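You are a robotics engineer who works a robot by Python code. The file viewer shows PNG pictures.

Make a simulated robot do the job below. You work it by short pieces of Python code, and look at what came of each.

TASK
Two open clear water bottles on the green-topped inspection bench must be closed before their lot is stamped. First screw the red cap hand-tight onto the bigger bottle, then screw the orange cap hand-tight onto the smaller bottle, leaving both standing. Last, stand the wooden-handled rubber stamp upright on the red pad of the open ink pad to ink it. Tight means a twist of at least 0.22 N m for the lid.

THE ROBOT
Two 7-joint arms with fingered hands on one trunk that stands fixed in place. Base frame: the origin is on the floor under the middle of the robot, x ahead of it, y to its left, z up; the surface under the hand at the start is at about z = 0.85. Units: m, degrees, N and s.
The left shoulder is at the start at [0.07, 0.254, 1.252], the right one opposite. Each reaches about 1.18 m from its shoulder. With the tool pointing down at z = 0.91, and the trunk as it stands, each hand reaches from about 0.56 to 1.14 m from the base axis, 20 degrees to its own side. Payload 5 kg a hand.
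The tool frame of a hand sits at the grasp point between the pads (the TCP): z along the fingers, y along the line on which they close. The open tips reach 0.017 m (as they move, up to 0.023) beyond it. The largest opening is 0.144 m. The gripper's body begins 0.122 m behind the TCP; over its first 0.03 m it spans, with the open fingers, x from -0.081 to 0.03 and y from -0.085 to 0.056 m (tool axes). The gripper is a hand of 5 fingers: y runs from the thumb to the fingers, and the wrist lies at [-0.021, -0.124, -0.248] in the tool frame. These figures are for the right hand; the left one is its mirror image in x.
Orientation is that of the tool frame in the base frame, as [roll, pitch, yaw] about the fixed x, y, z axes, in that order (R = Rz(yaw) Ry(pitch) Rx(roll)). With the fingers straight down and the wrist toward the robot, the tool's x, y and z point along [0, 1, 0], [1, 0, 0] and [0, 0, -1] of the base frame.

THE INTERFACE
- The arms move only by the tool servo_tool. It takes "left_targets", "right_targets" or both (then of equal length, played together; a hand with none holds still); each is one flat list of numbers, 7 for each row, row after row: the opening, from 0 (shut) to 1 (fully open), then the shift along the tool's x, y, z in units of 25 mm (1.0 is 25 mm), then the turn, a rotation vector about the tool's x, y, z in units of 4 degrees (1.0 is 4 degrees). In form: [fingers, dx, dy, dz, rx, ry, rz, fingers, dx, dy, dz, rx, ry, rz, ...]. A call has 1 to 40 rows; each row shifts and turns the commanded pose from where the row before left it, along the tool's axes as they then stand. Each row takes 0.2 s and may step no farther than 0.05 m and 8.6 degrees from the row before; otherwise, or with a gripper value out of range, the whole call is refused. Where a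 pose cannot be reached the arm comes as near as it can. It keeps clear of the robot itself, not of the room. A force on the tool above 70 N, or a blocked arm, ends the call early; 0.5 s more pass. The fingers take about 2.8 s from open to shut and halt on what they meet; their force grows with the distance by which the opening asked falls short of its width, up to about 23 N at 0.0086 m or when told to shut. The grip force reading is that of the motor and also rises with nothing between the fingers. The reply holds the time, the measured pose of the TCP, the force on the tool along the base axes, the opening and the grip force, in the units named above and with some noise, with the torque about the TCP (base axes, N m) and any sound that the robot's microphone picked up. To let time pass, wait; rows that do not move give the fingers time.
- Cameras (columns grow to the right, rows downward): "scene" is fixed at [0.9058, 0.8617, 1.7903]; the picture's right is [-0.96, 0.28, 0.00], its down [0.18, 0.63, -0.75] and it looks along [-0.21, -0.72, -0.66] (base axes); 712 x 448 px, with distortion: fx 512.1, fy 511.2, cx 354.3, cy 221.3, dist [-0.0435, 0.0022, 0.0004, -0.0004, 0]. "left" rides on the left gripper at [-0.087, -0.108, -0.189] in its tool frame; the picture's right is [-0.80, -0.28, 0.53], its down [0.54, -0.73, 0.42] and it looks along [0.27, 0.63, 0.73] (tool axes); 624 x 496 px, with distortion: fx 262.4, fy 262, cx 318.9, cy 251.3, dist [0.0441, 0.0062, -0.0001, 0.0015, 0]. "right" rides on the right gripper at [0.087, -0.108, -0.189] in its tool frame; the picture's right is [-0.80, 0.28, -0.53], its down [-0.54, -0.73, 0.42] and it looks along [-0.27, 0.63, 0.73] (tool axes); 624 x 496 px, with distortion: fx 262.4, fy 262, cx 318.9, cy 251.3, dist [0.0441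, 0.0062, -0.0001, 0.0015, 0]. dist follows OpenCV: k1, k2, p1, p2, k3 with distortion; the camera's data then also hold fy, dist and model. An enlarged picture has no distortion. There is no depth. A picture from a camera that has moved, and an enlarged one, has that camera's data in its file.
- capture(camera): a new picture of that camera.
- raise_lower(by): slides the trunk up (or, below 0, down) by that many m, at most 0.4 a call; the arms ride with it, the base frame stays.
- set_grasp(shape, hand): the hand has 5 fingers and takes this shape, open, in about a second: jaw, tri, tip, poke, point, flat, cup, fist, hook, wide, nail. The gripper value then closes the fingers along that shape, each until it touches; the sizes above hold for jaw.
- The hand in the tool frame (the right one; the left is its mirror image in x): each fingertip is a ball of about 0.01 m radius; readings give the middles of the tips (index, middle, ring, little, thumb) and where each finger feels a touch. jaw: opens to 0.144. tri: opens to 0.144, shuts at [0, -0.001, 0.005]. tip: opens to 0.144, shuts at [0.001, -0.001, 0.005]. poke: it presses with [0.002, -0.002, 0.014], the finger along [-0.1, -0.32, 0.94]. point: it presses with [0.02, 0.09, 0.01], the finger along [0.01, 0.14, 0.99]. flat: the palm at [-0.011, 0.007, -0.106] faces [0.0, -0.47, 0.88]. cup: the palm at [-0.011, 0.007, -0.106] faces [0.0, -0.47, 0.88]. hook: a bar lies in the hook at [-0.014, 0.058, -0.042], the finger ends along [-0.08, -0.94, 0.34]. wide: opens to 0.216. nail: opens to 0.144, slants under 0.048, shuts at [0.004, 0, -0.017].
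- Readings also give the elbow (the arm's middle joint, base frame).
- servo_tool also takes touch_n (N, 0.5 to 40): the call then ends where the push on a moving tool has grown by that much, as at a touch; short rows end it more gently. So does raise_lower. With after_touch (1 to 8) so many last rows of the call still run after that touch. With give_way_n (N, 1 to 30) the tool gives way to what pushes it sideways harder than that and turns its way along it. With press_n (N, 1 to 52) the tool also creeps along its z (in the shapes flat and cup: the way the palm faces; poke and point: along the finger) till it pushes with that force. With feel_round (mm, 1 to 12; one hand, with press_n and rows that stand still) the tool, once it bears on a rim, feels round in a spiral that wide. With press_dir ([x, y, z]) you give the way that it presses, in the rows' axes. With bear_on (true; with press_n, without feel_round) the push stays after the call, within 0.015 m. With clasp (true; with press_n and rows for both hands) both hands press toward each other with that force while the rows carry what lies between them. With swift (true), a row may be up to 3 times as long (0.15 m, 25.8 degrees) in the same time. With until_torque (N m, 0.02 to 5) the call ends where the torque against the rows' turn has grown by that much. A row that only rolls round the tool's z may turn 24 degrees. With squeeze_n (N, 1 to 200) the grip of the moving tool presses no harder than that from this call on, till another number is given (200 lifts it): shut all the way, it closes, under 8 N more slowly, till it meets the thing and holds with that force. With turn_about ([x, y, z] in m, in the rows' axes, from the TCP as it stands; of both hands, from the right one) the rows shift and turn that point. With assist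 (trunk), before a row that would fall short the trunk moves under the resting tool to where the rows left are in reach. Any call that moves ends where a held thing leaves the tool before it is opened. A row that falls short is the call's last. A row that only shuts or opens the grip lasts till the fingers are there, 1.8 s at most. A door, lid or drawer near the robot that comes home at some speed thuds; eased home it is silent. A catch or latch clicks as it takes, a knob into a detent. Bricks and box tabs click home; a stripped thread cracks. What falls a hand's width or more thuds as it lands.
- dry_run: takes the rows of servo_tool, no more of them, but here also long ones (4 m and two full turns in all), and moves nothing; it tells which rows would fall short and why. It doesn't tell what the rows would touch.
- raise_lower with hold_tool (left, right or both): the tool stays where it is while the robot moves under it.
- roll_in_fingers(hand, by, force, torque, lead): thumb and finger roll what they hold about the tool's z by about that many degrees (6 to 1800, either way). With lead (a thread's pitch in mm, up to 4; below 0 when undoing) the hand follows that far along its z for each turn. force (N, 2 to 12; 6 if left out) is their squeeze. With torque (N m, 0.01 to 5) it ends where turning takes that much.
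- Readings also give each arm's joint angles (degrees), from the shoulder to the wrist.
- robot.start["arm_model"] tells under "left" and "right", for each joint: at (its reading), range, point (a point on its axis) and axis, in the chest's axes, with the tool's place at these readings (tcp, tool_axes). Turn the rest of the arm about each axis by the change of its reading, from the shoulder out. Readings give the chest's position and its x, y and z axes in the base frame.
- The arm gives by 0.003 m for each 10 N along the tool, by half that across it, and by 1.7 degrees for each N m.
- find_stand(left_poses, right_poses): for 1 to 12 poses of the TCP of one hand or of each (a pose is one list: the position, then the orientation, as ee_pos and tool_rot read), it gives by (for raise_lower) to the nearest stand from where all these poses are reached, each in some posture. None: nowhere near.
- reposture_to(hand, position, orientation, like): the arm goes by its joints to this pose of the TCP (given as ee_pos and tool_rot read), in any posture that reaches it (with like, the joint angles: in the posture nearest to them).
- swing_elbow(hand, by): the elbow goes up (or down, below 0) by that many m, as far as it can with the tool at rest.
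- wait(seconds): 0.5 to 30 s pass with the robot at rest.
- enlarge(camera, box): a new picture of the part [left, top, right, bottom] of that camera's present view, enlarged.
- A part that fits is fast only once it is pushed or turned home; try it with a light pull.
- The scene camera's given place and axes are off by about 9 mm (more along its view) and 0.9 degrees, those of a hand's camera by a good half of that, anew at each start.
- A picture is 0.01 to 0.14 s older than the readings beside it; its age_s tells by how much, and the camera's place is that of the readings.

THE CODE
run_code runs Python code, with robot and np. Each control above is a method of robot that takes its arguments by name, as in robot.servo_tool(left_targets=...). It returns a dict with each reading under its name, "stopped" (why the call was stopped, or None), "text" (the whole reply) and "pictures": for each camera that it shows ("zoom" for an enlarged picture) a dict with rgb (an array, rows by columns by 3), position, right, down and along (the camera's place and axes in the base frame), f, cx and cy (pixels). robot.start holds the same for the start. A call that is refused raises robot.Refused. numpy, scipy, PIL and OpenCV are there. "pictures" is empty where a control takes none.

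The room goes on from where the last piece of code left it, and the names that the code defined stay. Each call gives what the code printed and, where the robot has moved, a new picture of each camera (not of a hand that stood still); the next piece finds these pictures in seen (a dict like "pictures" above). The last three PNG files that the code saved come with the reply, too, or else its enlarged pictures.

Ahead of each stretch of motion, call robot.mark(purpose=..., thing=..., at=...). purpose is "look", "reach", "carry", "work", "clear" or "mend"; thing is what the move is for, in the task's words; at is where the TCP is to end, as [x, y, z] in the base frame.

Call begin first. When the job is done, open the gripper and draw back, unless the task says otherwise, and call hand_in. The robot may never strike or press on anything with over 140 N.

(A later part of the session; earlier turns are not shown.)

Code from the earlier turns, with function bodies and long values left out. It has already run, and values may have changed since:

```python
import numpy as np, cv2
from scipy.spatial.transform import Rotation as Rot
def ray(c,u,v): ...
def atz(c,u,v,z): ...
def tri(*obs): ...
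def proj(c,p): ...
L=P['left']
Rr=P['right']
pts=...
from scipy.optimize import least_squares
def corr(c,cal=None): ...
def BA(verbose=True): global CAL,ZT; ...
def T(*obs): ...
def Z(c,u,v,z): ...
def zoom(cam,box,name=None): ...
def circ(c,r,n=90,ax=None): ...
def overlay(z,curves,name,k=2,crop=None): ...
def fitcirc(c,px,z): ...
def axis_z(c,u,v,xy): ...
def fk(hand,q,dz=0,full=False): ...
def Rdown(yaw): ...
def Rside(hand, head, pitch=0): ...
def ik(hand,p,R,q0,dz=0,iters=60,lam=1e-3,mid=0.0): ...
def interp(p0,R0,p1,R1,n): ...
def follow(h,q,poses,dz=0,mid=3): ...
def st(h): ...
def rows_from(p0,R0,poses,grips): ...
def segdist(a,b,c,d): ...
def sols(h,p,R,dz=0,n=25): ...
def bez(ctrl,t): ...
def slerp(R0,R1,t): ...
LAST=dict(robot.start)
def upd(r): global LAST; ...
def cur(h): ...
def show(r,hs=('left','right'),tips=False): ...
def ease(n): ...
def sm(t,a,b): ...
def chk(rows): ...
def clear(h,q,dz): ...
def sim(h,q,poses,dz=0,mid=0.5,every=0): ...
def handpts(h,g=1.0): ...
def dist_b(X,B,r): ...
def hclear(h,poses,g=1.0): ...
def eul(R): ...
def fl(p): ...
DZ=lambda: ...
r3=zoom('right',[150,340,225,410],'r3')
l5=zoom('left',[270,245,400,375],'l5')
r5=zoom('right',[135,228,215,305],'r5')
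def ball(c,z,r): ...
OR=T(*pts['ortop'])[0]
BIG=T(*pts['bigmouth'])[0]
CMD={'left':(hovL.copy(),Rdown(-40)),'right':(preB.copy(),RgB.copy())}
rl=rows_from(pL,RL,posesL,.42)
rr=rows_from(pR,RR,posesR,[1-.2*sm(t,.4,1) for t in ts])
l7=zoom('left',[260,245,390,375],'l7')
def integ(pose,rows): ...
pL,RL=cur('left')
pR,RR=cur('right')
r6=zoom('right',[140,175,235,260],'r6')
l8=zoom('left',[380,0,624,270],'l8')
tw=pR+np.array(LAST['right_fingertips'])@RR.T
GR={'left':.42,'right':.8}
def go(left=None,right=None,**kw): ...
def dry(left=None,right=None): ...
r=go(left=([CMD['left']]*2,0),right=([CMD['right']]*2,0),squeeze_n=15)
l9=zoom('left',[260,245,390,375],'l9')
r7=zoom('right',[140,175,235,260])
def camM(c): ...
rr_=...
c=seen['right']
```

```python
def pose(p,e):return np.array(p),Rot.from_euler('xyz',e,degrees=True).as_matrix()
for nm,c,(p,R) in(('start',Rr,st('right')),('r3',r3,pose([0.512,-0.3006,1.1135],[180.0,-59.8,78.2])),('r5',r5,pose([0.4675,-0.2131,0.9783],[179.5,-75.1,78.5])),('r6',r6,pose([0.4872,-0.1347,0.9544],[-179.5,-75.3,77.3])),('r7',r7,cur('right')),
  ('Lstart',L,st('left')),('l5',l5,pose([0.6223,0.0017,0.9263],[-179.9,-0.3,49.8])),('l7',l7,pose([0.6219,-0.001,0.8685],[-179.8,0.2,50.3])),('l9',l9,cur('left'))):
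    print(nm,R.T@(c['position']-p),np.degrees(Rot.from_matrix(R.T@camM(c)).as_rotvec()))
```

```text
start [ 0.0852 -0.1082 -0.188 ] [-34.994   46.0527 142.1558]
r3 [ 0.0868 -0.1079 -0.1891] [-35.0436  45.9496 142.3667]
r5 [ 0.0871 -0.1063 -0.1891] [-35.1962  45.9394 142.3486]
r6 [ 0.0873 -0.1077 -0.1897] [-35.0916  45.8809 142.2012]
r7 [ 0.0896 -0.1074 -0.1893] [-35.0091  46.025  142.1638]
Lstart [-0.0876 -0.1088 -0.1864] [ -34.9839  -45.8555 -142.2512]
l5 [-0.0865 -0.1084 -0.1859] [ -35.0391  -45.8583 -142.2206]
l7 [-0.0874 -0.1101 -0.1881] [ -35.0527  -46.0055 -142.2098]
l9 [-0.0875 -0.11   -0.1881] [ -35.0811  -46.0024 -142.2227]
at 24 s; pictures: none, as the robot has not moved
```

```python
p0,R0=CMD['left']
capoff=np.array([0.0003,0.0012,0.0])
Y0=45
hov=np.r_[BIG[:2],1.121]-Rdown(Y0)@capoff
n=22;ts=ease(n)
poses=[(bez([p0,p0+[0,0,.17],[.60,-.02,1.20],hov+[0.01,0.01,.09],hov],t),slerp(R0,Rdown(Y0),sm(t,.25,.92))) for t in ts]
print(hclear('left',poses[:-4],.2),[hclear('left',[p],.2)[0] for p in poses])
print(sim('left',LAST['left_joint angles'],poses,DZ(),mid=.3))
dry(left=(poses,0))
dry(left=(poses[1::2]+[(hov-[0,0,.02],Rdown(Y0-a)) for a in range(20,341,20)],0))
```

```text
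(np.float64(0.06), np.float64(0.34), np.float64(0.876)) [np.float64(0.117), np.float64(0.117), np.float64(0.118), np.float64(0.124), np.float64(0.135), np.float64(0.135), np.float64(0.137), np.float64(0.14), np.float64(0.129), np.float64(0.114), np.float64(0.102), np.float64(0.092), np.float64(0.085), np.float64(0.08), np.float64(0.077), np.float64(0.073), np.float64(0.067), np.float64(0.06), np.float64(0.05), np.float64(0.04), np.float64(0.031), np.float64(0.025)]
(array([ 101.2471,   -4.1701, -101.7853,  112.7993,   83.1594, -109.0334,
        159.6124]), np.float64(0.0), array([0.238, 0.142]), array([0.53, 0.19, 1.48]))
left (22, np.float64(0.0307), np.float64(9.38))
every row is in reach
left (28, np.float64(0.061), np.float64(20.0))
left hand would fall short: row 28 (row 28: joint 6, 7 at its end (1 is at the shoulder); short by 0.002 m and 15.0 degrees; another posture of the arm reaches the last pose; with assist the robot looks for a place from which the rows are in reach)
at 24 s; pictures: scene
```

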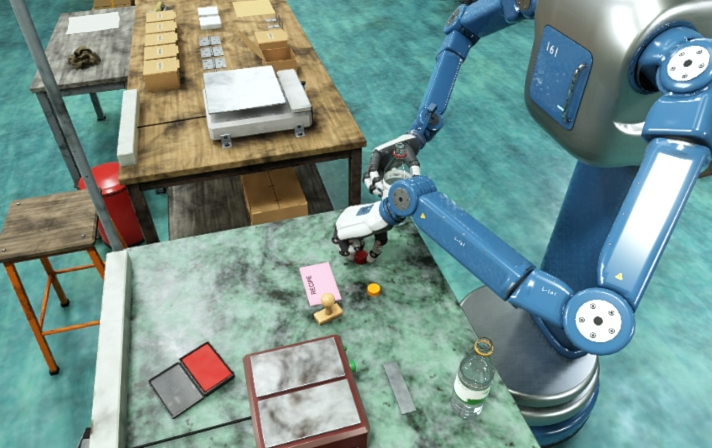

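```python
ts=ease(24)
poses=[(bez([p0,p0+[0,0,.17],[.60,-.02,1.19],hov+[0.01,0.01,.07],hov],t),slerp(R0,Rdown(Y0),sm(t,.22,.95))) for t in ts]
print(chk(rows_from(*CMD['left'],poses,0)),hclear('left',poses[:-5],.2))
robot.mark(purpose='carry',thing='red cap',at=fl(hov-[0,0,.02]))
r=go(left=(poses,0),squeeze_n=200);show(r,tips=True)
r8=zoom('right',[105,140,235,260],'r8');l10=zoom('left',[270,255,400,385],'l10');s10=zoom('scene',[375,120,425,170],'s10')
```

```text
(24, np.float64(0.0271), np.float64(7.91)) (np.float64(0.056), np.float64(0.34), np.float64(0.875))
t 29.3 stopped None chest [0.005, -0.0034, 1.4032]
  left [0.4844, -0.1325, 1.1196] [180.0, -0.2, 134.9] F [0.4, 0.8, 0.1] M [-0.01, 0.01, -0.03] w 0.0229 ff 23.0
     q [96.0, -3.2, -98.4, 113.9, 79.7, -114.8, 159.6] elbow [0.5312, 0.1932, 1.4481]
     tips [[-0.0135, 0.0198, 0.0063], [0.0119, 0.0227, 0.0065], [0.0342, -0.0069, -0.0932], [0.0528, -0.0084, -0.1003], [-0.0006, -0.0256, 0.0038]]
  right [0.4868, -0.1345, 0.9541] [-179.5, -75.2, 77.3] F [0.4, 1.5, 0.8] M [-0.02, 0.0, 0.0] w 0.0645 ff 15.3
     q [-9.5, 62.2, -42.2, 125.1, 100.2, 15.1, 18.6] elbow [0.0565, -0.6562, 1.1653]
     tips [[0.0126, 0.0388, 0.0048], [-0.0112, 0.0388, 0.0067], [-0.0364, -0.0059, -0.0924], [-0.0526, -0.0072, -0.0999], [-0.0005, -0.0506, 0.005]]
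  * left_touch [[-0.0089, 0.0142, 0.006], [0.009, 0.015, 0.006], None, None, [0.0002, -0.0166, 0.0037]]
  * right_touch [[0.0125, 0.032, 0.0059], [-0.0119, 0.0321, 0.0047], None, None, [-0.0001, -0.0408, 0.0053]]
  * left joints allow a turn about the tool's z of [320.0, -10.0]
at 29 s; pictures: scene, left, r8.png, l10.png, s10.png
```

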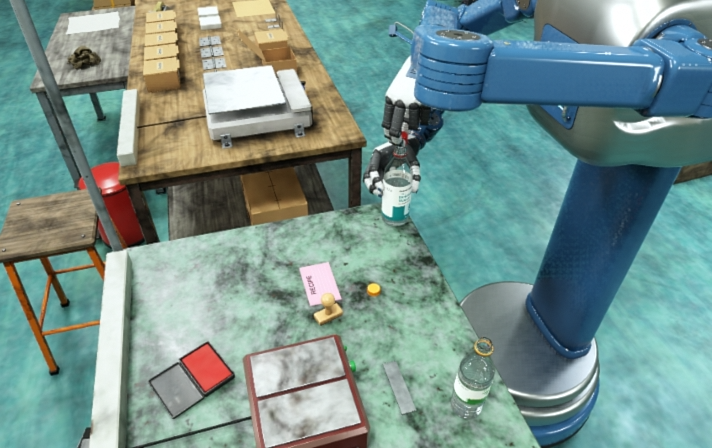

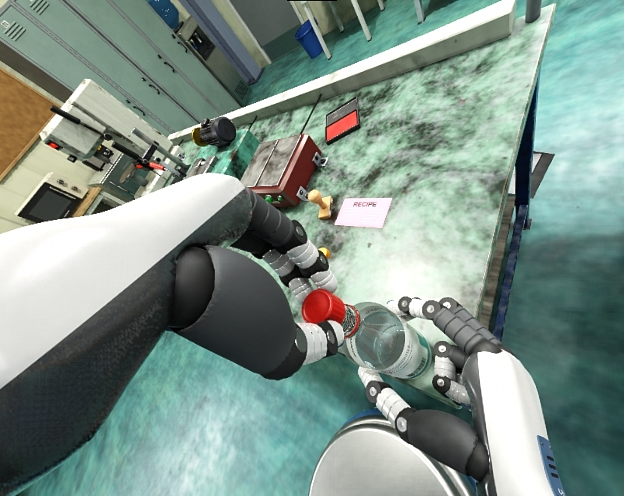

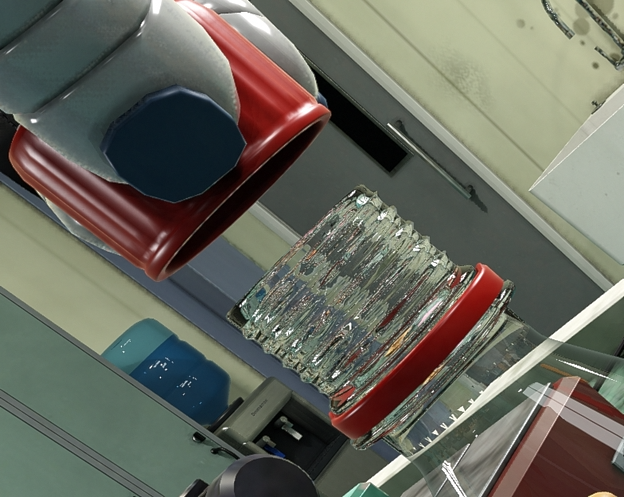

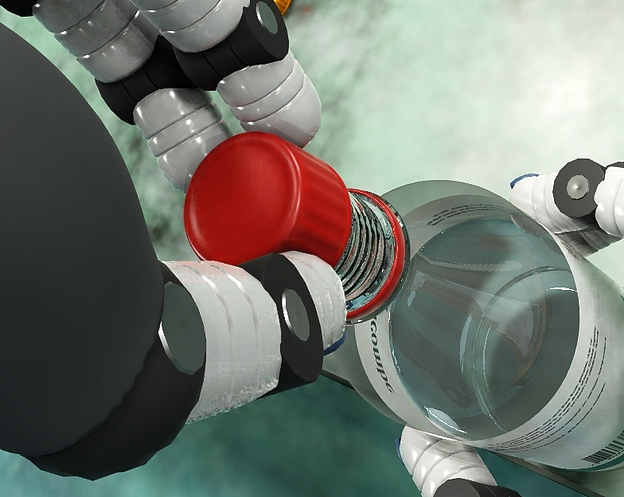

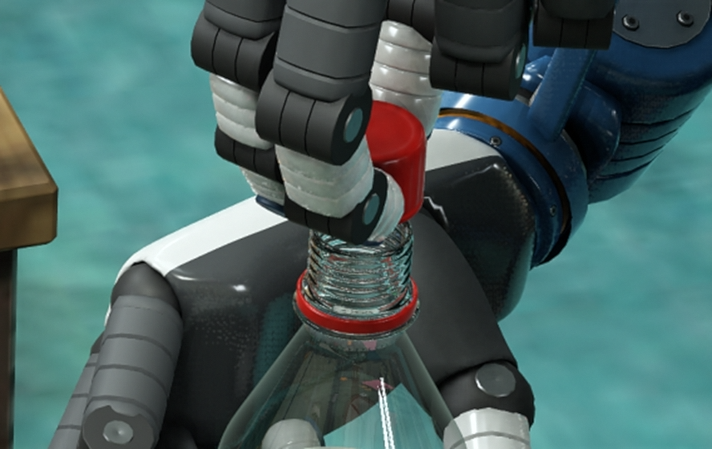

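```python
def onplane(c,u,v,p0,n):
    o,d=ray(corr(c),u,v);return o+d*((p0-o)@n)/(d@n)
def sideview(c,pairs,B):
    o=corr(c)['position'];n=np.r_[B[:2]-o[:2],0];n/=np.linalg.norm(n);lat=np.array([n[1],-n[0],0])
    print('view dir',n,'lateral(right)',lat)
    for nm,(a,b) in pairs.items():
        A=onplane(c,*a,B,n);Bq=onplane(c,*b,B,n);m=(A+Bq)/2
        print(f'{nm}: lat {1000*(m-B)@lat:.2f} z {m[2]:.4f} dia {1000*np.linalg.norm(A-Bq):.2f} tilt {np.degrees(np.arctan2((A-Bq)[2],(A-Bq)@lat)):.2f}')
sideview(r8,{'cap':((331,115),(156,281)),'mouth':((362,184),(227,316)),'ring':((481,263),(329,416))},BIG)
pL,RL=cur('left')
cz=Z(l10,236,197,pL[2]-.0035);print('cap top',cz,RL.T@(cz-pL))
overlay(l10,[circ(cz,.0155),circ(cz-[0,0,.0205],.0168),circ(BIG,.0138),circ(BIG-[0,0,.020],.0168),circ(BIG-[0,0,.0235],.0168),circ(BIG-[0,0,.0255],.018)],'o1',k=3,crop=[160,110,430,340])
overlay(s10,[circ(cz,.0155),circ(cz-[0,0,.0205],.0168),circ(BIG,.0138),circ(BIG-[0,0,.020],.0168),circ(BIG-[0,0,.0235],.0168)],'o2',k=3,crop=[260,80,460,360])
```

```text
view dir [0.7015 0.7127 0.    ] lateral(right) [ 0.7127 -0.7015  0.    ]
cap: lat -0.42 z 1.1046 dia 34.50 tilt -0.26
mouth: lat -1.75 z 1.0952 dia 27.69 tilt -0.14
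ring: lat -1.65 z 1.0754 dia 33.39 tilt -0.70
cap top [ 0.4842 -0.1253  1.1161] [0.0053 0.0049 0.0035]
at 29 s; pictures: o1.png, o2.png
```

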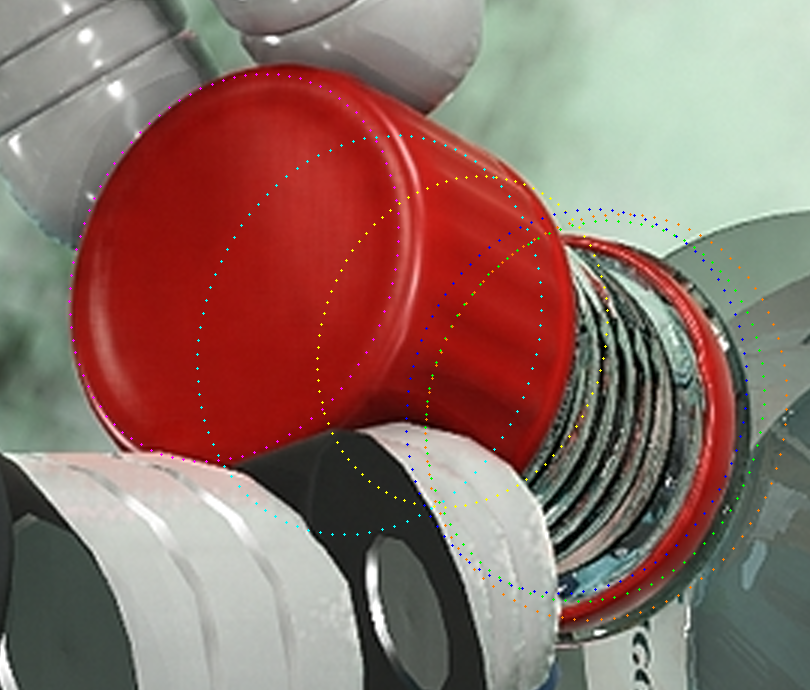

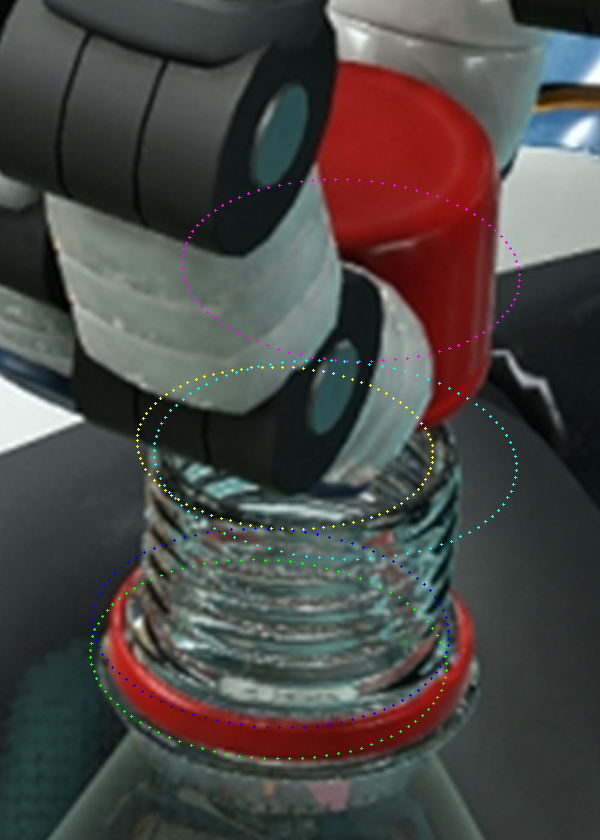

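```python
def hull_dist(c,X,px):
    q=proj(c,X).astype(np.float32);H=cv2.convexHull(q*100)
    return np.array([cv2.pointPolygonTest(H,(float(u*100),float(v*100)),True)/100 for u,v in px])
def body(c0,prof):  # prof: (dz,r)
    return np.vstack([circ(np.array(c0)+[0,0,dz_],r_,72) for dz_,r_ in prof])
def outline(c,X):
    q=proj(corr(c),X).astype(np.float32);idx=cv2.convexHull(q,returnPoints=False)[:,0]
    Y=X[idx];Y2=np.roll(Y,-1,0);return np.vstack([Y+(Y2-Y)*t for t in(0,.25,.5,.75)])
def fit_align(views,cap0,mouth0,capprof,ringprof,mouthprof):
    def res(x):
        r=[]
        for i,(c,d) in enumerate(views):
            cc=corr(c);cc['position']=cc['position']+x[8+3*i:11+3*i];r+=list(x[8+3*i:11+3*i]/.0015)
            mmpp=np.linalg.norm(cc['position']-mouth0)/cc['f']
            sg=max(mmpp*1.0,.00015)
            for k,X in(('cap',body(x[:3],[(a,b+x[6]) for a,b in capprof])),('ring',body(x[3:6],[(a,b+x[7]) for a,b in ringprof])),('mouth',body(x[3:6],mouthprof))):
                if k in d:r+=list(hull_dist(cc,X,d[k])*mmpp/sg)
        r+=[x[6]/.0004,x[7]/.0004]
        return np.array(r)
    x0=np.r_[cap0,mouth0,0,0,np.zeros(3*len(views))]
    def jac(x):
        r0=res(x);return np.stack([(res(x+1e-4*e)-res(x-1e-4*e))/2e-4 for e in np.eye(len(x))],1)
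    s=least_squares(res,x0,jac=jac,x_scale=.001,loss='soft_l1');x=s.x
    print('cap bottom',x[:3],'mouth',x[3:6],'cap-mouth mm',(x[:3]-x[3:6])*1000,'dr',x[6:8]*1000,'cost',round(s.cost,1),'maxres',np.abs(s.fun).max().round(1))
    print('cam shifts',x[8:].reshape(-1,3)*1000)
    return x
REDP=[(0,.017),(.0015,.017),(.0185,.0166),(.020,.016),(.0208,.0148)]
RINGP=[(-.0198,.0167),(-.0235,.0167)];MOUTHP=[(0,.0138),(-.001,.0138)]
c3=lambda L_,x0,y0,k=3:[((u+.5)/k-.5+x0,(v+.5)/k-.5+y0) for u,v in L_]
views=[(r8,{'cap':[(331,115),(156,281),(240,215),(280,172),(10,152),(80,223),(265,62)],'ring':[(481,263),(503,282),(329,416),(352,439)],'mouth':[(362,184),(227,316),(290,245)]}),
(l10,{'cap':c3([(73,315),(100,200),(190,95),(280,64),(90,410),(450,125),(556,220),(574,300),(560,410),(525,470)],160,110),'ring':c3([(567,235),(660,270),(720,350),(736,430),(715,530),(650,600),(560,626)],160,110)}),
(s10,{'cap':c3([(340,62),(420,75),(485,130),(497,220),(492,350),(460,410)],260,80),'ring':c3([(110,620),(118,690),(200,748),(290,760),(400,742),(468,680),(471,630)],260,80)})]
x=fit_align(views,np.r_[BIG[:2],1.103],BIG,REDP,RINGP,MOUTHP)
print('cap in tool',RL.T@(x[:3]-pL),'cmd',CMD['left'][0],pL)
```

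```text
cap bottom [ 0.4839 -0.1334  1.1041] mouth [ 0.4837 -0.1315  1.0945] cap-mouth mm [ 0.1562 -1.8713  9.632 ] dr [0.3241 0.3654] cost 30.8 maxres 5.3
cam shifts [[ 0.4224  1.267  -0.5568]
 [ 0.6876 -0.0121  0.2216]
 [-1.4212 -1.2403  0.3092]]
cap in tool [-0.0003 -0.001   0.0155] cmd [ 0.4856 -0.1336  1.121 ] [ 0.4844 -0.1325  1.1196]
at 29 s; pictures: none, as the robot has not moved
```

```python
p0,R0=CMD['left'];p1=p0+[-.0002,.0018,0]
Rv=Rdown(Y0)
poses=[(p0+[-.0001,.0009,-.002],Rv),(p1-[0,0,.004],Rv)]+[(p1-[0,0,.004+.002*i],Rv) for i in range(1,13)]
r=go(left=(poses,0),touch_n=3);show(r,tips=True)
r9=zoom('right',[105,140,235,260],'r9');l11=zoom('left',[270,255,400,385],'l11')
```

```text
t 32.5 stopped stopped in row 14 (left hand): the force on the tool changed by as much as was asked; the commanded pose now lies on the row's line, as far along as the tool got chest [0.0051, -0.0048, 1.4]
  left [0.483, -0.131, 1.0969] [180.0, -0.2, 134.9] F [-0.4, 0.3, -1.1] M [-0.01, 0.0, -0.01] w 0.0226 ff 22.9
     q [95.1, -3.3, -100.6, 113.8, 78.2, -113.2, 160.2] elbow [0.5336, 0.193, 1.4388]
     tips [[-0.0135, 0.0198, 0.0063], [0.0116, 0.0206, 0.006], [0.0342, -0.0069, -0.0932], [0.0528, -0.0084, -0.1003], [-0.0025, -0.0261, 0.0037]]
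  right [0.4868, -0.1347, 0.9541] [-179.5, -75.2, 77.3] F [0.4, 0.6, -0.2] M [-0.01, 0.02, -0.02] w 0.0645 ff 15.1
     q [-9.4, 62.5, -42.3, 125.4, 101.0, 15.2, 18.1] elbow [0.0567, -0.6587, 1.1638]
     tips [[0.0126, 0.0388, 0.0048], [-0.0112, 0.0388, 0.0067], [-0.0364, -0.0059, -0.0924], [-0.0526, -0.0072, -0.0999], [0.0003, -0.0484, 0.0034]]
  * left_touch [[-0.009, 0.014, 0.006], [0.0094, 0.0142, 0.0047], None, None, [-0.0013, -0.0178, 0.0047]]
  * right_touch [[0.0121, 0.0326, 0.0047], [-0.0114, 0.0323, 0.005], None, None, [0.0011, -0.0421, 0.0046]]
  * left joints allow a turn about the tool's z of [130.0, -10.0]
  * stopped in row 14 (left hand) the force on the tool changed by as much as was asked; the commanded pose now lies on the row's line, as far along as the tool got
at 33 s; pictures: scene, left, r9.png, l11.png
```

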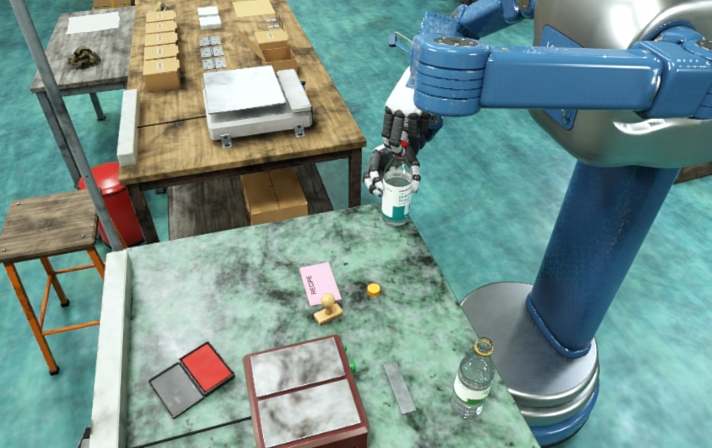

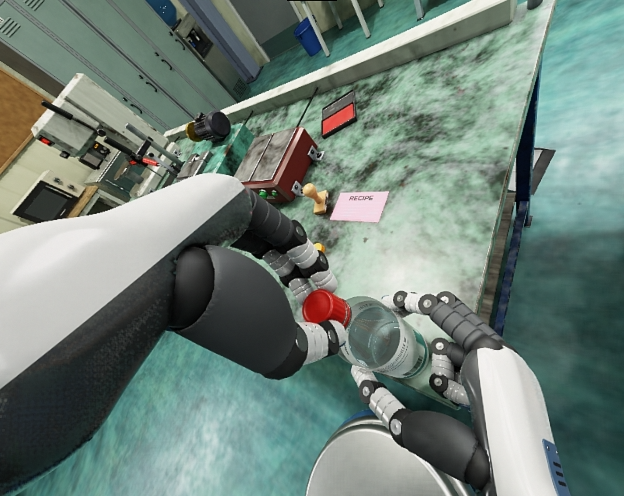

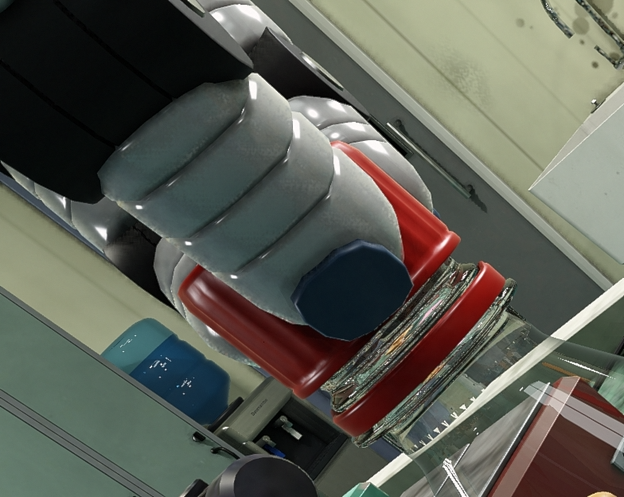

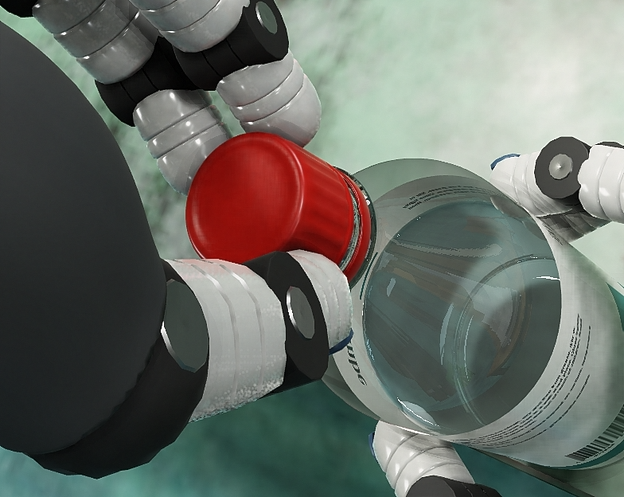

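```python
sideview(r9,{'cap':((460,240),(303,398)),'ring':((484,262),(333,418))},BIG)
for step in(10,20):
    rows=[0,0,0,0,0,0,step/4]*(320//step)
    print(step,robot.dry_run(left_targets=rows)['text'].split('\n')[0])
print(sim('left',LAST['left_joint angles'],[(CMD['left'][0],Rdown(45-a)) for a in range(0,311,10)],DZ(),mid=.3,every=3))
```

```text
view dir [0.7002 0.714  0.    ] lateral(right) [ 0.714  -0.7002  0.    ]
cap: lat -1.15 z 1.0801 dia 34.10 tilt -0.47
ring: lat -1.07 z 1.0751 dia 33.72 tilt -0.09
10 every row is in reach
20 every row is in reach
      [  96.   -4. -101.  113.   79. -112.  160.] 0.0 [0.53 0.19 1.44] [np.float64(0.278), np.float64(0.454)]
      [ 101.    1. -105.  123.   66.  -99.  137.] 0.0 [0.53 0.23 1.48] [np.float64(0.284), np.float64(0.465)]
      [ 103.    9. -108.  129.   54.  -81.  113.] 0.0 [0.53 0.29 1.5 ] [np.float64(0.284), np.float64(0.457)]
      [ 105.   17. -111.  130.   50.  -58.   84.] 0.0 [0.52 0.36 1.5 ] [np.float64(0.284), np.float64(0.444)]
      [ 110.   19. -118.  125.   66.  -31.   45.] 0.0 [0.5  0.38 1.54] [np.float64(0.283), np.float64(0.461)]
      [ 105.   20. -113.  115.  111.  -33.  -24.] 0.0 [0.51 0.39 1.5 ] [np.float64(0.282), np.float64(0.434)]
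      [  94.   18. -102.  105.  124.  -57.  -61.] 0.0 [0.53 0.36 1.43] [np.float64(0.281), np.float64(0.376)]
      [ 91.  10. -98.  95. 128. -78. -87.] 0.0 [0.54 0.3  1.4 ] [np.float64(0.281), np.float64(0.37)]
      [  91.    3.  -98.   90.  126.  -95. -109.] 0.0 [0.54 0.24 1.4 ] [np.float64(0.279), np.float64(0.395)]
      [  92.   -3.  -99.   89.  120. -106. -131.] 0.0 [0.54 0.19 1.41] [np.float64(0.274), np.float64(0.431)]
      [  96.   -7. -102.   94.  110. -111. -154.] 0.0 [0.53 0.17 1.44] [np.float64(0.274), np.float64(0.463)]
(array([  96.9793,   -7.3307, -102.8017,   96.423 ,  106.5662, -111.0781,
       -162.0586]), np.float64(0.0), array([0.273, 0.367]), array([0.53, 0.16, 1.45]))
at 33 s; pictures: scene
```

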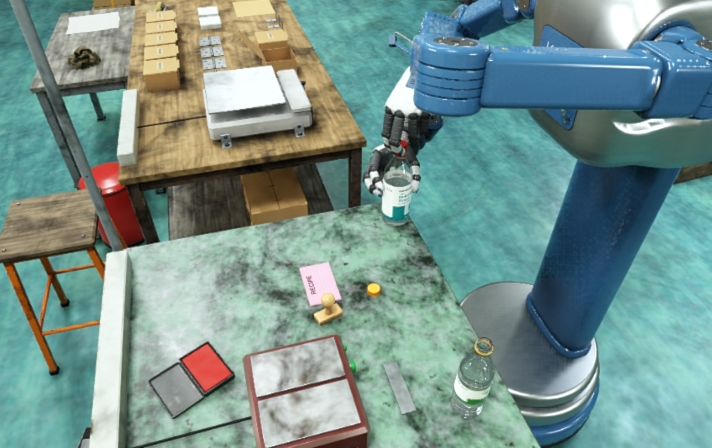

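```python
robot.mark(purpose='work',thing='red cap',at=fl(CMD['left'][0]-[0,0,.004]))
rows=[0,0,0,0,0,0,1.0]+[0,0,0,0,0,0,2.0]*38
r=upd(robot.servo_tool(left_targets=rows,press_n=3,until_torque=0.25,turn_about=[0.0008,0.0003,0.0]));show(r,tips=True)
CMD['left']=cur('left')
r10=zoom('right',[105,140,235,260],'r10');l12=zoom('left',[270,255,400,385],'l12')
```

```text
t 40.4 stopped stopped in row 36 (left hand): the torque grew by the amount asked; the commanded pose is now the measured one chest [0.0051, -0.0045, 1.4]
  left [0.4841, -0.1299, 1.093] [179.8, -0.4, -141.4] F [-0.3, -1.0, 0.9] M [-0.02, -0.01, 0.26] w 0.0236 ff 22.8
     q [87.8, -2.8, -94.8, 90.8, 113.9, -111.9, -133.5] elbow [0.5353, 0.1949, 1.3801]
     tips [[-0.0116, 0.0203, 0.0049], [0.0134, 0.0192, 0.0052], [0.0342, -0.0069, -0.0932], [0.0528, -0.0084, -0.1003], [-0.0051, -0.0254, 0.0048]]
  right [0.4875, -0.1346, 0.9553] [-179.2, -75.3, 76.1] F [-0.4, 1.5, 2.7] M [0.02, 0.04, -0.25] w 0.0637 ff 15.3
     q [-9.4, 62.3, -42.6, 125.6, 102.4, 16.2, 16.6] elbow [0.0539, -0.6603, 1.162]
     tips [[0.0124, 0.0403, 0.0065], [-0.0121, 0.0392, 0.0047], [-0.0364, -0.0059, -0.0924], [-0.0526, -0.0072, -0.0999], [0.0004, -0.0499, 0.0047]]
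  * left_touch [[-0.0096, 0.0139, 0.005], [0.0092, 0.0128, 0.0046], None, None, [-0.0037, -0.0176, 0.0038]]
  * right_touch [[0.0123, 0.031, 0.0057], [-0.0118, 0.0319, 0.0049], None, None, [0.001, -0.0413, 0.0054]]
  * left joints allow a turn about the tool's z of [40.0, -290.0]
  * stopped in row 36 (left hand) the torque grew by the amount asked; the commanded pose is now the measured one
at 40 s; pictures: scene, left, r10.png, l12.png
```

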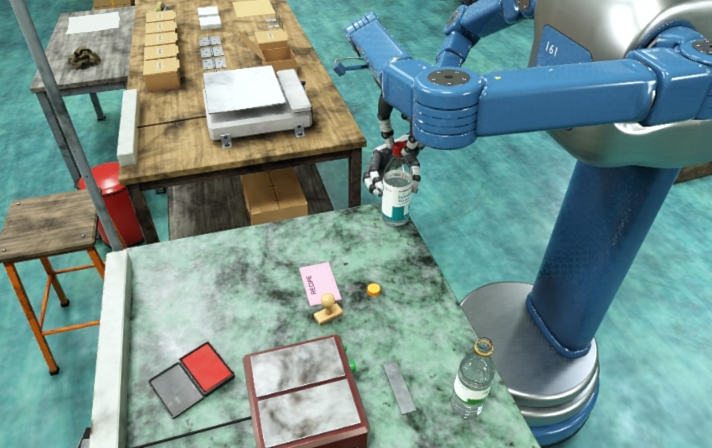

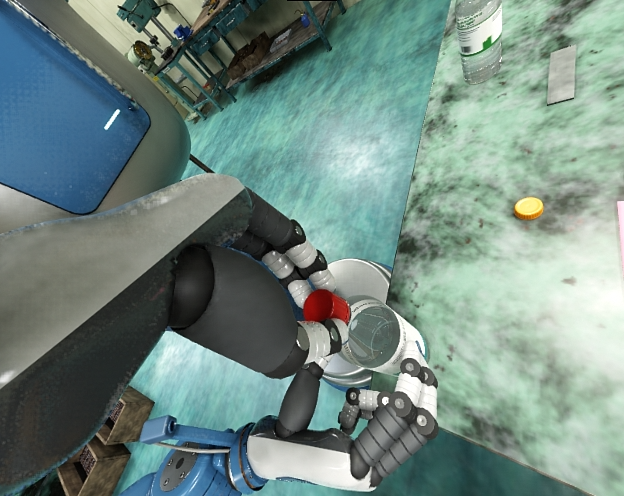

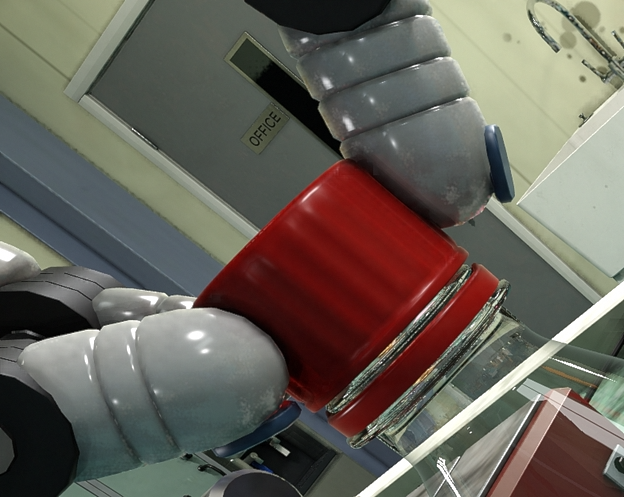

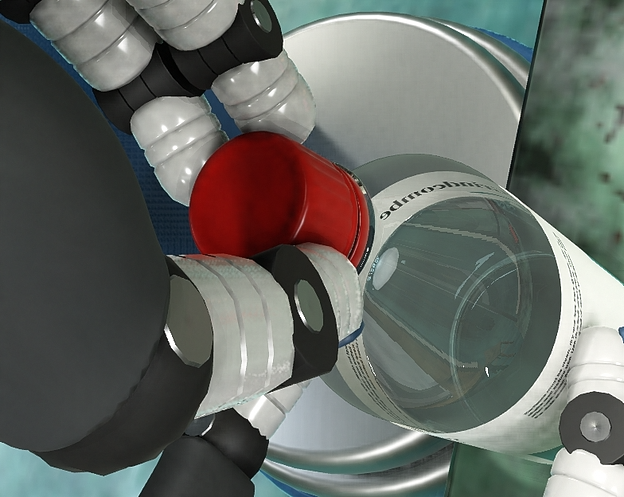

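```python
sideview(r10,{'cap':((468,253),(312,412)),'ring':((480,264),(329,418))},BIG)
rows=[0,0,0,0,0,0,0.4]*18
r=upd(robot.servo_tool(left_targets=rows,press_n=3,until_torque=0.12,turn_about=[0.0,-0.0005,0.0]));show(r,tips=True)
CMD['left']=cur('left')
r11=zoom('right',[105,140,235,260],'r11')
```

```text
view dir [0.71   0.7042 0.    ] lateral(right) [ 0.7042 -0.71    0.    ]
cap: lat -1.46 z 1.0747 dia 34.29 tilt -0.51
ring: lat -1.10 z 1.0723 dia 33.44 tilt -0.66
t 41.8 stopped stopped in row 3 (left hand): the torque grew by the amount asked; the commanded pose is now the measured one chest [0.0048, -0.0045, 1.4]
  left [0.4846, -0.1299, 1.0929] [179.6, -0.6, -144.0] F [-0.7, -0.5, 0.4] M [-0.02, 0.04, 0.37] w 0.0235 ff 22.8
     q [87.8, -3.2, -94.8, 90.9, 113.1, -112.9, -135.7] elbow [0.5351, 0.1912, 1.3799]
     tips [[-0.0121, 0.0208, 0.0044], [0.0137, 0.02, 0.0055], [0.0342, -0.0069, -0.0932], [0.0528, -0.0084, -0.1003], [-0.0032, -0.0254, 0.0039]]
  right [0.4879, -0.1347, 0.9553] [-179.1, -75.5, 75.2] F [-0.7, 1.0, 2.7] M [0.04, -0.07, -0.35] w 0.0636 ff 14.4
     q [-9.5, 62.2, -42.9, 125.7, 103.5, 17.2, 15.5] elbow [0.053, -0.6576, 1.1617]
     tips [[0.0124, 0.0403, 0.0065], [-0.0121, 0.0392, 0.0047], [-0.0364, -0.0059, -0.0924], [-0.0526, -0.0072, -0.0999], [0.0004, -0.0499, 0.0047]]
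  * left_touch [[-0.0092, 0.0138, 0.0051], [0.0095, 0.0125, 0.0051], None, None, [-0.0017, -0.0173, 0.0036]]
  * right_touch [[0.0113, 0.0307, 0.0059], [-0.0117, 0.0309, 0.0053], None, None, [0.0011, -0.0423, 0.0052]]
  * left joints allow a turn about the tool's z of [40.0, -290.0]
  * stopped in row 3 (left hand) the torque grew by the amount asked; the commanded pose is now the measured one
at 42 s; pictures: scene, r11.png
```

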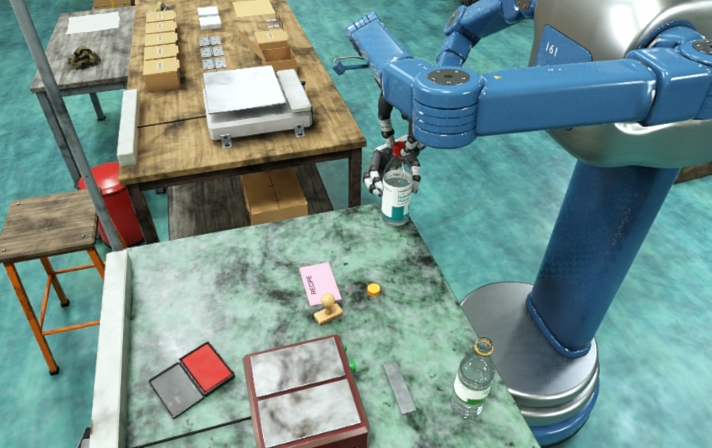

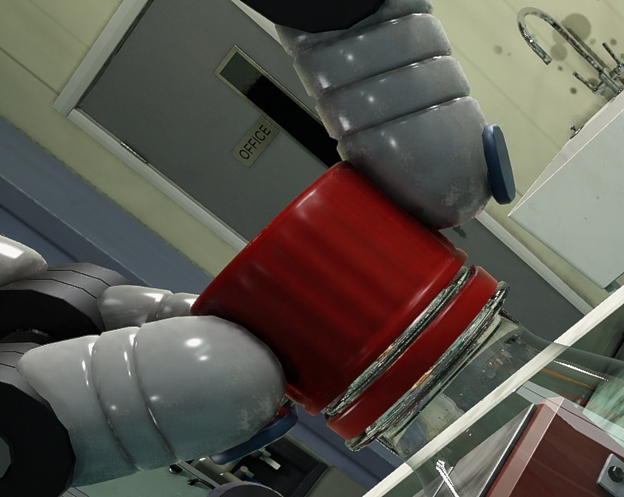

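```python
def yaw_of(R):return np.degrees(np.arctan2(R[1,1],R[0,1]))
def Rblend(R0,y0,y1,t,tl=None):
    # unwind about vertical from yaw y0 to y1, levelling as it goes
    E=R0@Rdown(y0).T
    return Rot.from_rotvec(Rot.from_matrix(E).as_rotvec()*(1-(t if tl is None else tl))).as_matrix()@Rdown(y0+(y1-y0)*t)
p0,R0=CMD['left'];y0=yaw_of(R0)-360;print(y0)
SM=T(*pts['ringS'])[0];SM[2]=1.061;print(SM,OR)
for y1 in(-20,0,20,40):
    hovO=np.r_[OR[:2],.915]
    n=36;ts=np.linspace(0,1,n+1)[1:]
    poses=[(bez([p0,p0+[0,0,.13],[.60,.06,1.22],[.625,.108,1.08],hovO],t),Rblend(R0,y0,y1,np.clip((t-.08)/.86,0,1))) for t in ts]
    o=sim('left',LAST['left_joint angles'],poses+[(np.r_[OR[:2],.868],Rdown(y1))],DZ(),mid=.3)
    print(y1,o[0].round(),o[1:],hclear('left',poses[3:],.4),chk(rows_from(p0,R0,poses,.4)))
    for Y in(70,90):
        hs=np.r_[SM[:2],1.09];pa=np.r_[OR[:2],.868]
        ps=[(bez([pa,pa+[0,0,.2],[.6,.25,1.2],hs+[0.0,-0.01,.07],hs],t),Rdown(y1+(Y-y1)*sm(t,.2,.95))) for t in ease(24)]
        o2=sim('left',o[0],ps,DZ(),mid=.3);print('    carry',Y,o2[0].round(),o2[1:],hclear('left',ps[:-5],.2))
        o3=sim('left',o2[0],[(hs-[0,0,.02],Rdown(Y-a)) for a in range(0,Y+215,10)],DZ(),mid=.3);print('    turn',o3[0].round(),o3[1:])
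```

```text
-234.0041887816913
[0.5392 0.445  1.061 ] [0.6251 0.1081 0.8634]
-20 [  72.   44. -108.  116.   25.  -55.   78.] (np.float64(0.0), array([0.276, 0.163]), array([0.41, 0.56, 1.28])) (np.float64(0.049), np.float64(0.264), np.float64(0.909)) (36, np.float64(0.0182), np.float64(6.91))
    carry 70 [  91.   73. -100.  134.   55. -107.  128.] (np.float64(0.0), array([0.307, 0.171]), array([0.24, 0.69, 1.4 ])) (np.float64(0.179), np.float64(0.058), np.float64(0.876))
    turn [  92.   62. -103.  109.   98. -114. -162.] (np.float64(0.0), array([0.52 , 0.277]), array([0.32, 0.65, 1.4 ]))
    carry 90 [  94.   68. -104.  128.   66. -113.  148.] (np.float64(0.0), array([0.307, 0.171]), array([0.28, 0.67, 1.41])) (np.float64(0.179), np.float64(0.058), np.float64(0.876))
    turn [  95.   61. -107.  109.   99. -113. -162.] (np.float64(0.0), array([0.507, 0.278]), array([0.32, 0.65, 1.41]))
0 [  73.   39. -110.  117.   24.  -71.   98.] (np.float64(0.0), array([0.263, 0.172]), array([0.43, 0.53, 1.28])) (np.float64(0.049), np.float64(0.266), np.float64(0.909)) (36, np.float64(0.0182), np.float64(7.56))
    carry 70 [  91.   73. -101.  134.   55. -107.  128.] (np.float64(0.0), array([0.265, 0.179]), array([0.24, 0.69, 1.4 ])) (np.float64(0.14), np.float64(0.058), np.float64(0.876))
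    turn [  92.   62. -103.  109.   99. -114. -162.] (np.float64(0.0), array([0.52 , 0.277]), array([0.32, 0.65, 1.4 ]))
    carry 90 [  95.   68. -105.  128.   66. -113.  148.] (np.float64(0.0), array([0.265, 0.179]), array([0.28, 0.67, 1.41])) (np.float64(0.14), np.float64(0.058), np.float64(0.876))
    turn [  95.   61. -107.  109.   99. -113. -162.] (np.float64(0.0), array([0.507, 0.279]), array([0.32, 0.65, 1.41]))
20 [  74.   34. -111.  115.   29.  -85.  117.] (np.float64(0.0), array([0.22 , 0.182]), array([0.46, 0.49, 1.28])) (np.float64(0.049), np.float64(0.255), np.float64(0.909)) (36, np.float64(0.0182), np.float64(8.2))
    carry 70 [  93.   73. -103.  134.   55. -106.  129.] (np.float64(0.0), array([0.222, 0.189]), array([0.24, 0.69, 1.4 ])) (np.float64(0.122), np.float64(0.058), np.float64(0.876))
    turn [  93.   62. -105.  109.   99. -114. -162.] (np.float64(0.0), array([0.52 , 0.277]), array([0.32, 0.65, 1.41]))
    carry 90 [  96.   68. -106.  128.   67. -113.  148.] (np.float64(0.0), array([0.222, 0.189]), array([0.28, 0.67, 1.41])) (np.float64(0.122), np.float64(0.058), np.float64(0.876))
    turn [  96.   61. -108.  109.  100. -113. -162.] (np.float64(0.0), array([0.507, 0.279]), array([0.32, 0.65, 1.42]))
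40 [  76.   28. -111.  111.   39.  -95.  134.] (np.float64(0.0), array([0.181, 0.203]), array([0.48, 0.44, 1.28])) (np.float64(0.049), np.float64(0.242), np.float64(0.909)) (36, np.float64(0.0182), np.float64(8.85))
    carry 70 [  97.   73. -108.  134.   56. -105.  130.] (np.float64(0.0), array([0.184, 0.21 ]), array([0.24, 0.69, 1.41])) (np.float64(0.136), np.float64(0.058), np.float64(0.876))
    turn [  95.   61. -107.  109.   99. -113. -162.] (np.float64(0.0), array([0.52 , 0.279]), array([0.32, 0.65, 1.41]))
    carry 90 [  99.   67. -110.  128.   67. -111.  149.] (np.float64(0.0), array([0.184, 0.21 ]), array([0.28, 0.67, 1.42])) (np.float64(0.136), np.float64(0.058), np.float64(0.876))
    turn [  97.   61. -109.  109.  100. -112. -162.] (np.float64(0.0), array([0.507, 0.28 ]), array([0.32, 0.65, 1.42]))
at 42 s; pictures: none, as the robot has not moved
```

```python
BIG=np.array([.4845,-.1315,1.097])
pr,Rr0=CMD['right']
tgS=np.array([SM[0],SM[1],.945])
def spline(P_,n,tt=None):
    from scipy.interpolate import CubicSpline
    P_=np.array(P_,float);d=np.r_[0,np.cumsum(np.linalg.norm(np.diff(P_,axis=0),axis=1))];cs=CubicSpline(d/d[-1],P_,bc_type='natural')
    return cs(ease(n) if tt is None else tt)
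for hdW,hdS in((90,80),(95,75),(85,70)):
    RW=Rside('right',hdW,15);W1=np.array([.335,-.17,.99]);back=pr-Rr0[:,2]*.085
    tsr=ease(20)
    ps1=[(bez([pr,pr-Rr0[:,2]*.13,back+[-.06,-.04,.01],W1+[-.01,-.07,0],W1],t),slerp(Rr0,RW,sm(t,.3,1))) for t in tsr]
    o=sim('right',LAST['right_joint angles'],ps1,DZ(),mid=.3)
    print(hdW,hdS,o[0].round(),o[1:],[float(hclear('right',[p],.85)[0]) for p in ps1])
    RS=Rside('right',hdS,15);preS=tgS-RS[:,2]*.09
    ps2=[(bez([W1,W1+[0.0,.2,0],preS-RS[:,2]*.15+[-.03,0,0],preS],t),slerp(RW,RS,t)) for t in ease(22)]
    o2=sim('right',o[0],ps2+interp(preS,RS,tgS,RS,3),DZ(),mid=.3,every=6);print('   ',o2[0].round(),o2[1:],hclear('right',ps2,.85))
    dry(right=(ps1[1::2]+ps2+[(tgS,RS)],.85))
```

```text
90 80 [-20.  82. -47. 133.  61.  27.  54.] (np.float64(0.0), array([0.287, 0.837]), array([ 0.06, -0.71,  1.31])) [0.035, 0.039, 0.044, 0.05, 0.057, 0.063, 0.069, 0.073, 0.074, 0.075, 0.074, 0.072, 0.07, 0.068, 0.065, 0.061, 0.057, 0.053, 0.049, 0.046]
      [-20.  81. -46. 134.  64.  25.  51.] 0.0 [ 0.06 -0.71  1.3 ] [np.float64(0.386), np.float64(0.907)]
      [ -7.  59. -56. 137. 123.  19. -16.] 0.0 [ 0.06 -0.64  1.14] [np.float64(0.287), np.float64(0.765)]
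      [ 17.  32. -75. 126. 145.  39. -38.] 0.0 [ 0.2  -0.47  1.01] [np.float64(0.207), np.float64(0.556)]
      [ 23.  12. -76. 108. 145.  43. -39.] 0.0 [ 0.26 -0.32  0.98] [np.float64(0.176), np.float64(0.393)]
      [ 24.  -3. -76.  87. 139.  39. -34.] 0.0 [ 0.27 -0.19  0.98] [np.float64(0.189), np.float64(0.275)]
    [ 24.  -3. -76.  87. 139.  39. -34.] (np.float64(0.0), array([0.174, 0.275]), array([ 0.27, -0.19,  0.98])) (np.float64(0.021), np.float64(0.076), np.float64(0.926))
right (33, np.float64(0.09), np.float64(2.7))
every row is in reach
95 75 [-17.  83. -47. 131.  48.  25.  68.] (np.float64(0.0), array([0.287, 0.837]), array([ 0.07, -0.71,  1.31])) [0.035, 0.039, 0.044, 0.05, 0.057, 0.063, 0.069, 0.072, 0.074, 0.073, 0.072, 0.07, 0.067, 0.064, 0.061, 0.058, 0.055, 0.051, 0.048, 0.045]
      [-18.  81. -46. 132.  50.  23.  65.] 0.0 [ 0.06 -0.71  1.3 ] [np.float64(0.379), np.float64(0.907)]
      [-32.  38. -22. 137.  57. -17.  39.] 0.0 [-0.1  -0.53  1.06] [np.float64(0.283), np.float64(0.767)]
      [-27.  -1. -30. 127.  26. -33.  41.] 0.0 [-0.11 -0.23  0.97] [np.float64(0.228), np.float64(0.558)]
      [-23. -21. -34. 108.   9. -25.  42.] 0.0 [-0.07 -0.07  0.99] [np.float64(0.296), np.float64(0.394)]
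      [ -9. -23. -42.  87. -33. -18.  91.] 0.0 [ 0.03 -0.05  0.98] [np.float64(0.363), np.float64(0.275)]
    [ -9. -23. -42.  87. -33. -18.  91.] (np.float64(0.0), array([0.226, 0.275]), array([ 0.03, -0.05,  0.98])) (np.float64(0.022), np.float64(0.076), np.float64(0.926))
right (33, np.float64(0.09), np.float64(3.82))
every row is in reach
85 70 [-22.  82. -47. 135.  72.  31.  43.] (np.float64(0.0), array([0.287, 0.837]), array([ 0.06, -0.71,  1.31])) [0.035, 0.039, 0.044, 0.05, 0.057, 0.063, 0.069, 0.073, 0.075, 0.076, 0.076, 0.075, 0.073, 0.071, 0.068, 0.064, 0.06, 0.056, 0.051, 0.048]
      [-22.  80. -47. 135.  74.  29.  39.] 0.0 [ 0.05 -0.71  1.29] [np.float64(0.393), np.float64(0.906)]
      [-12.  56. -56. 139. 120.  26. -18.] 0.0 [ 0.03 -0.63  1.12] [np.float64(0.31), np.float64(0.763)]
      [  4.  27. -70. 127. 136.  45. -43.] 0.0 [ 0.12 -0.43  0.97] [np.float64(0.267), np.float64(0.557)]
      [ 10.   6. -70. 108. 134.  48. -43.] 0.0 [ 0.16 -0.27  0.94] [np.float64(0.261), np.float64(0.394)]
      [ 14.  -9. -69.  86. 127.  44. -35.] 0.0 [ 0.19 -0.15  0.96] [np.float64(0.268), np.float64(0.275)]
    [ 14.  -9. -69.  86. 127.  44. -35.] (np.float64(0.0), array([0.261, 0.275]), array([ 0.19, -0.15,  0.96])) (np.float64(0.027), np.float64(0.076), np.float64(0.926))
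right (33, np.float64(0.09), np.float64(1.58))
every row is in reach
at 42 s; pictures: scene
```

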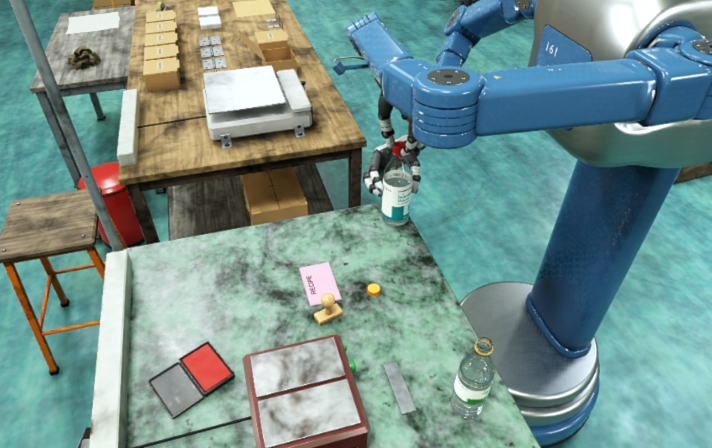

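```python
RW=Rside('right',88,15);W1=np.array([.315,-.19,.99]);back=pr-Rr0[:,2]*.085
n=36
hovO=np.r_[OR[:2],.915]-Rdown(10)[:,1]*.001
ts=np.linspace(0,1,n+1)[1:];tt=.55*ts+.45*ease(n)
posesL=[(bez([p0,p0+[0,0,.13],[.60,.06,1.21],[.625,.108,1.08],hovO],t),Rblend(R0,y0,10,np.clip((u-.07)/.88,0,1))) for t,u in zip(tt,ts)]
tsr=np.r_[np.zeros(9),ease(n-9)]
posesR=[(bez([pr,pr-Rr0[:,2]*.13,back+[-.06,-.04,.01],W1+[.0,-.06,0],W1],t),slerp(Rr0,RW,sm(t,.3,1))) for t in tsr]
gRr=[0,0,0]+[.8]*(n-3)
print([float(hclear('right',[p],.8)[0]) for p in posesR[8::2]],hclear('left',posesL[4:],.4))
dry(left=(posesL,.42),right=(posesR,gRr))
robot.mark(purpose='clear',thing='red cap',at=fl(p0+[0,0,.04]))
r=go(left=([CMD['left']],.42));show(r)
```

```text
[0.03, 0.033, 0.04, 0.05, 0.061, 0.07, 0.076, 0.08, 0.083, 0.085, 0.086, 0.085, 0.082, 0.078] (np.float64(0.046), np.float64(0.261), np.float64(0.909))
left (36, np.float64(0.0159), np.float64(7.7))
right (36, np.float64(0.0127), np.float64(0.85))
every row is in reach
t 43.6 stopped None chest [0.0049, -0.0048, 1.4]
  left [0.4845, -0.1299, 1.0927] [179.7, -0.6, -144.8] F [0.3, 0.6, 1.1] M [-0.03, 0.0, -0.01] w 0.0609 ff 0.0
     q [87.8, -3.2, -94.9, 91.0, 112.8, -113.0, -136.2] elbow [0.5326, 0.1926, 1.3828]
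  right [0.4876, -0.1349, 0.9555] [-178.5, -75.5, 75.1] F [-1.9, -0.4, 3.3] M [0.04, 0.06, 0.0] w 0.064 ff 14.5
     q [-9.4, 62.3, -42.7, 125.6, 102.9, 16.4, 16.4] elbow [0.0562, -0.6573, 1.1592]
  * left_mean force [-0.43, -0.14, 0.31]
  * right_mean force [-0.96, 0.55, 3.51]
  * right_touch [[0.0121, 0.0303, 0.0062], [-0.0124, 0.0314, 0.0047], None, None, [0.0005, -0.0422, 0.0043]]
  * left joints allow a turn about the tool's z of [40.0, -290.0]
at 44 s; pictures: scene, left
```

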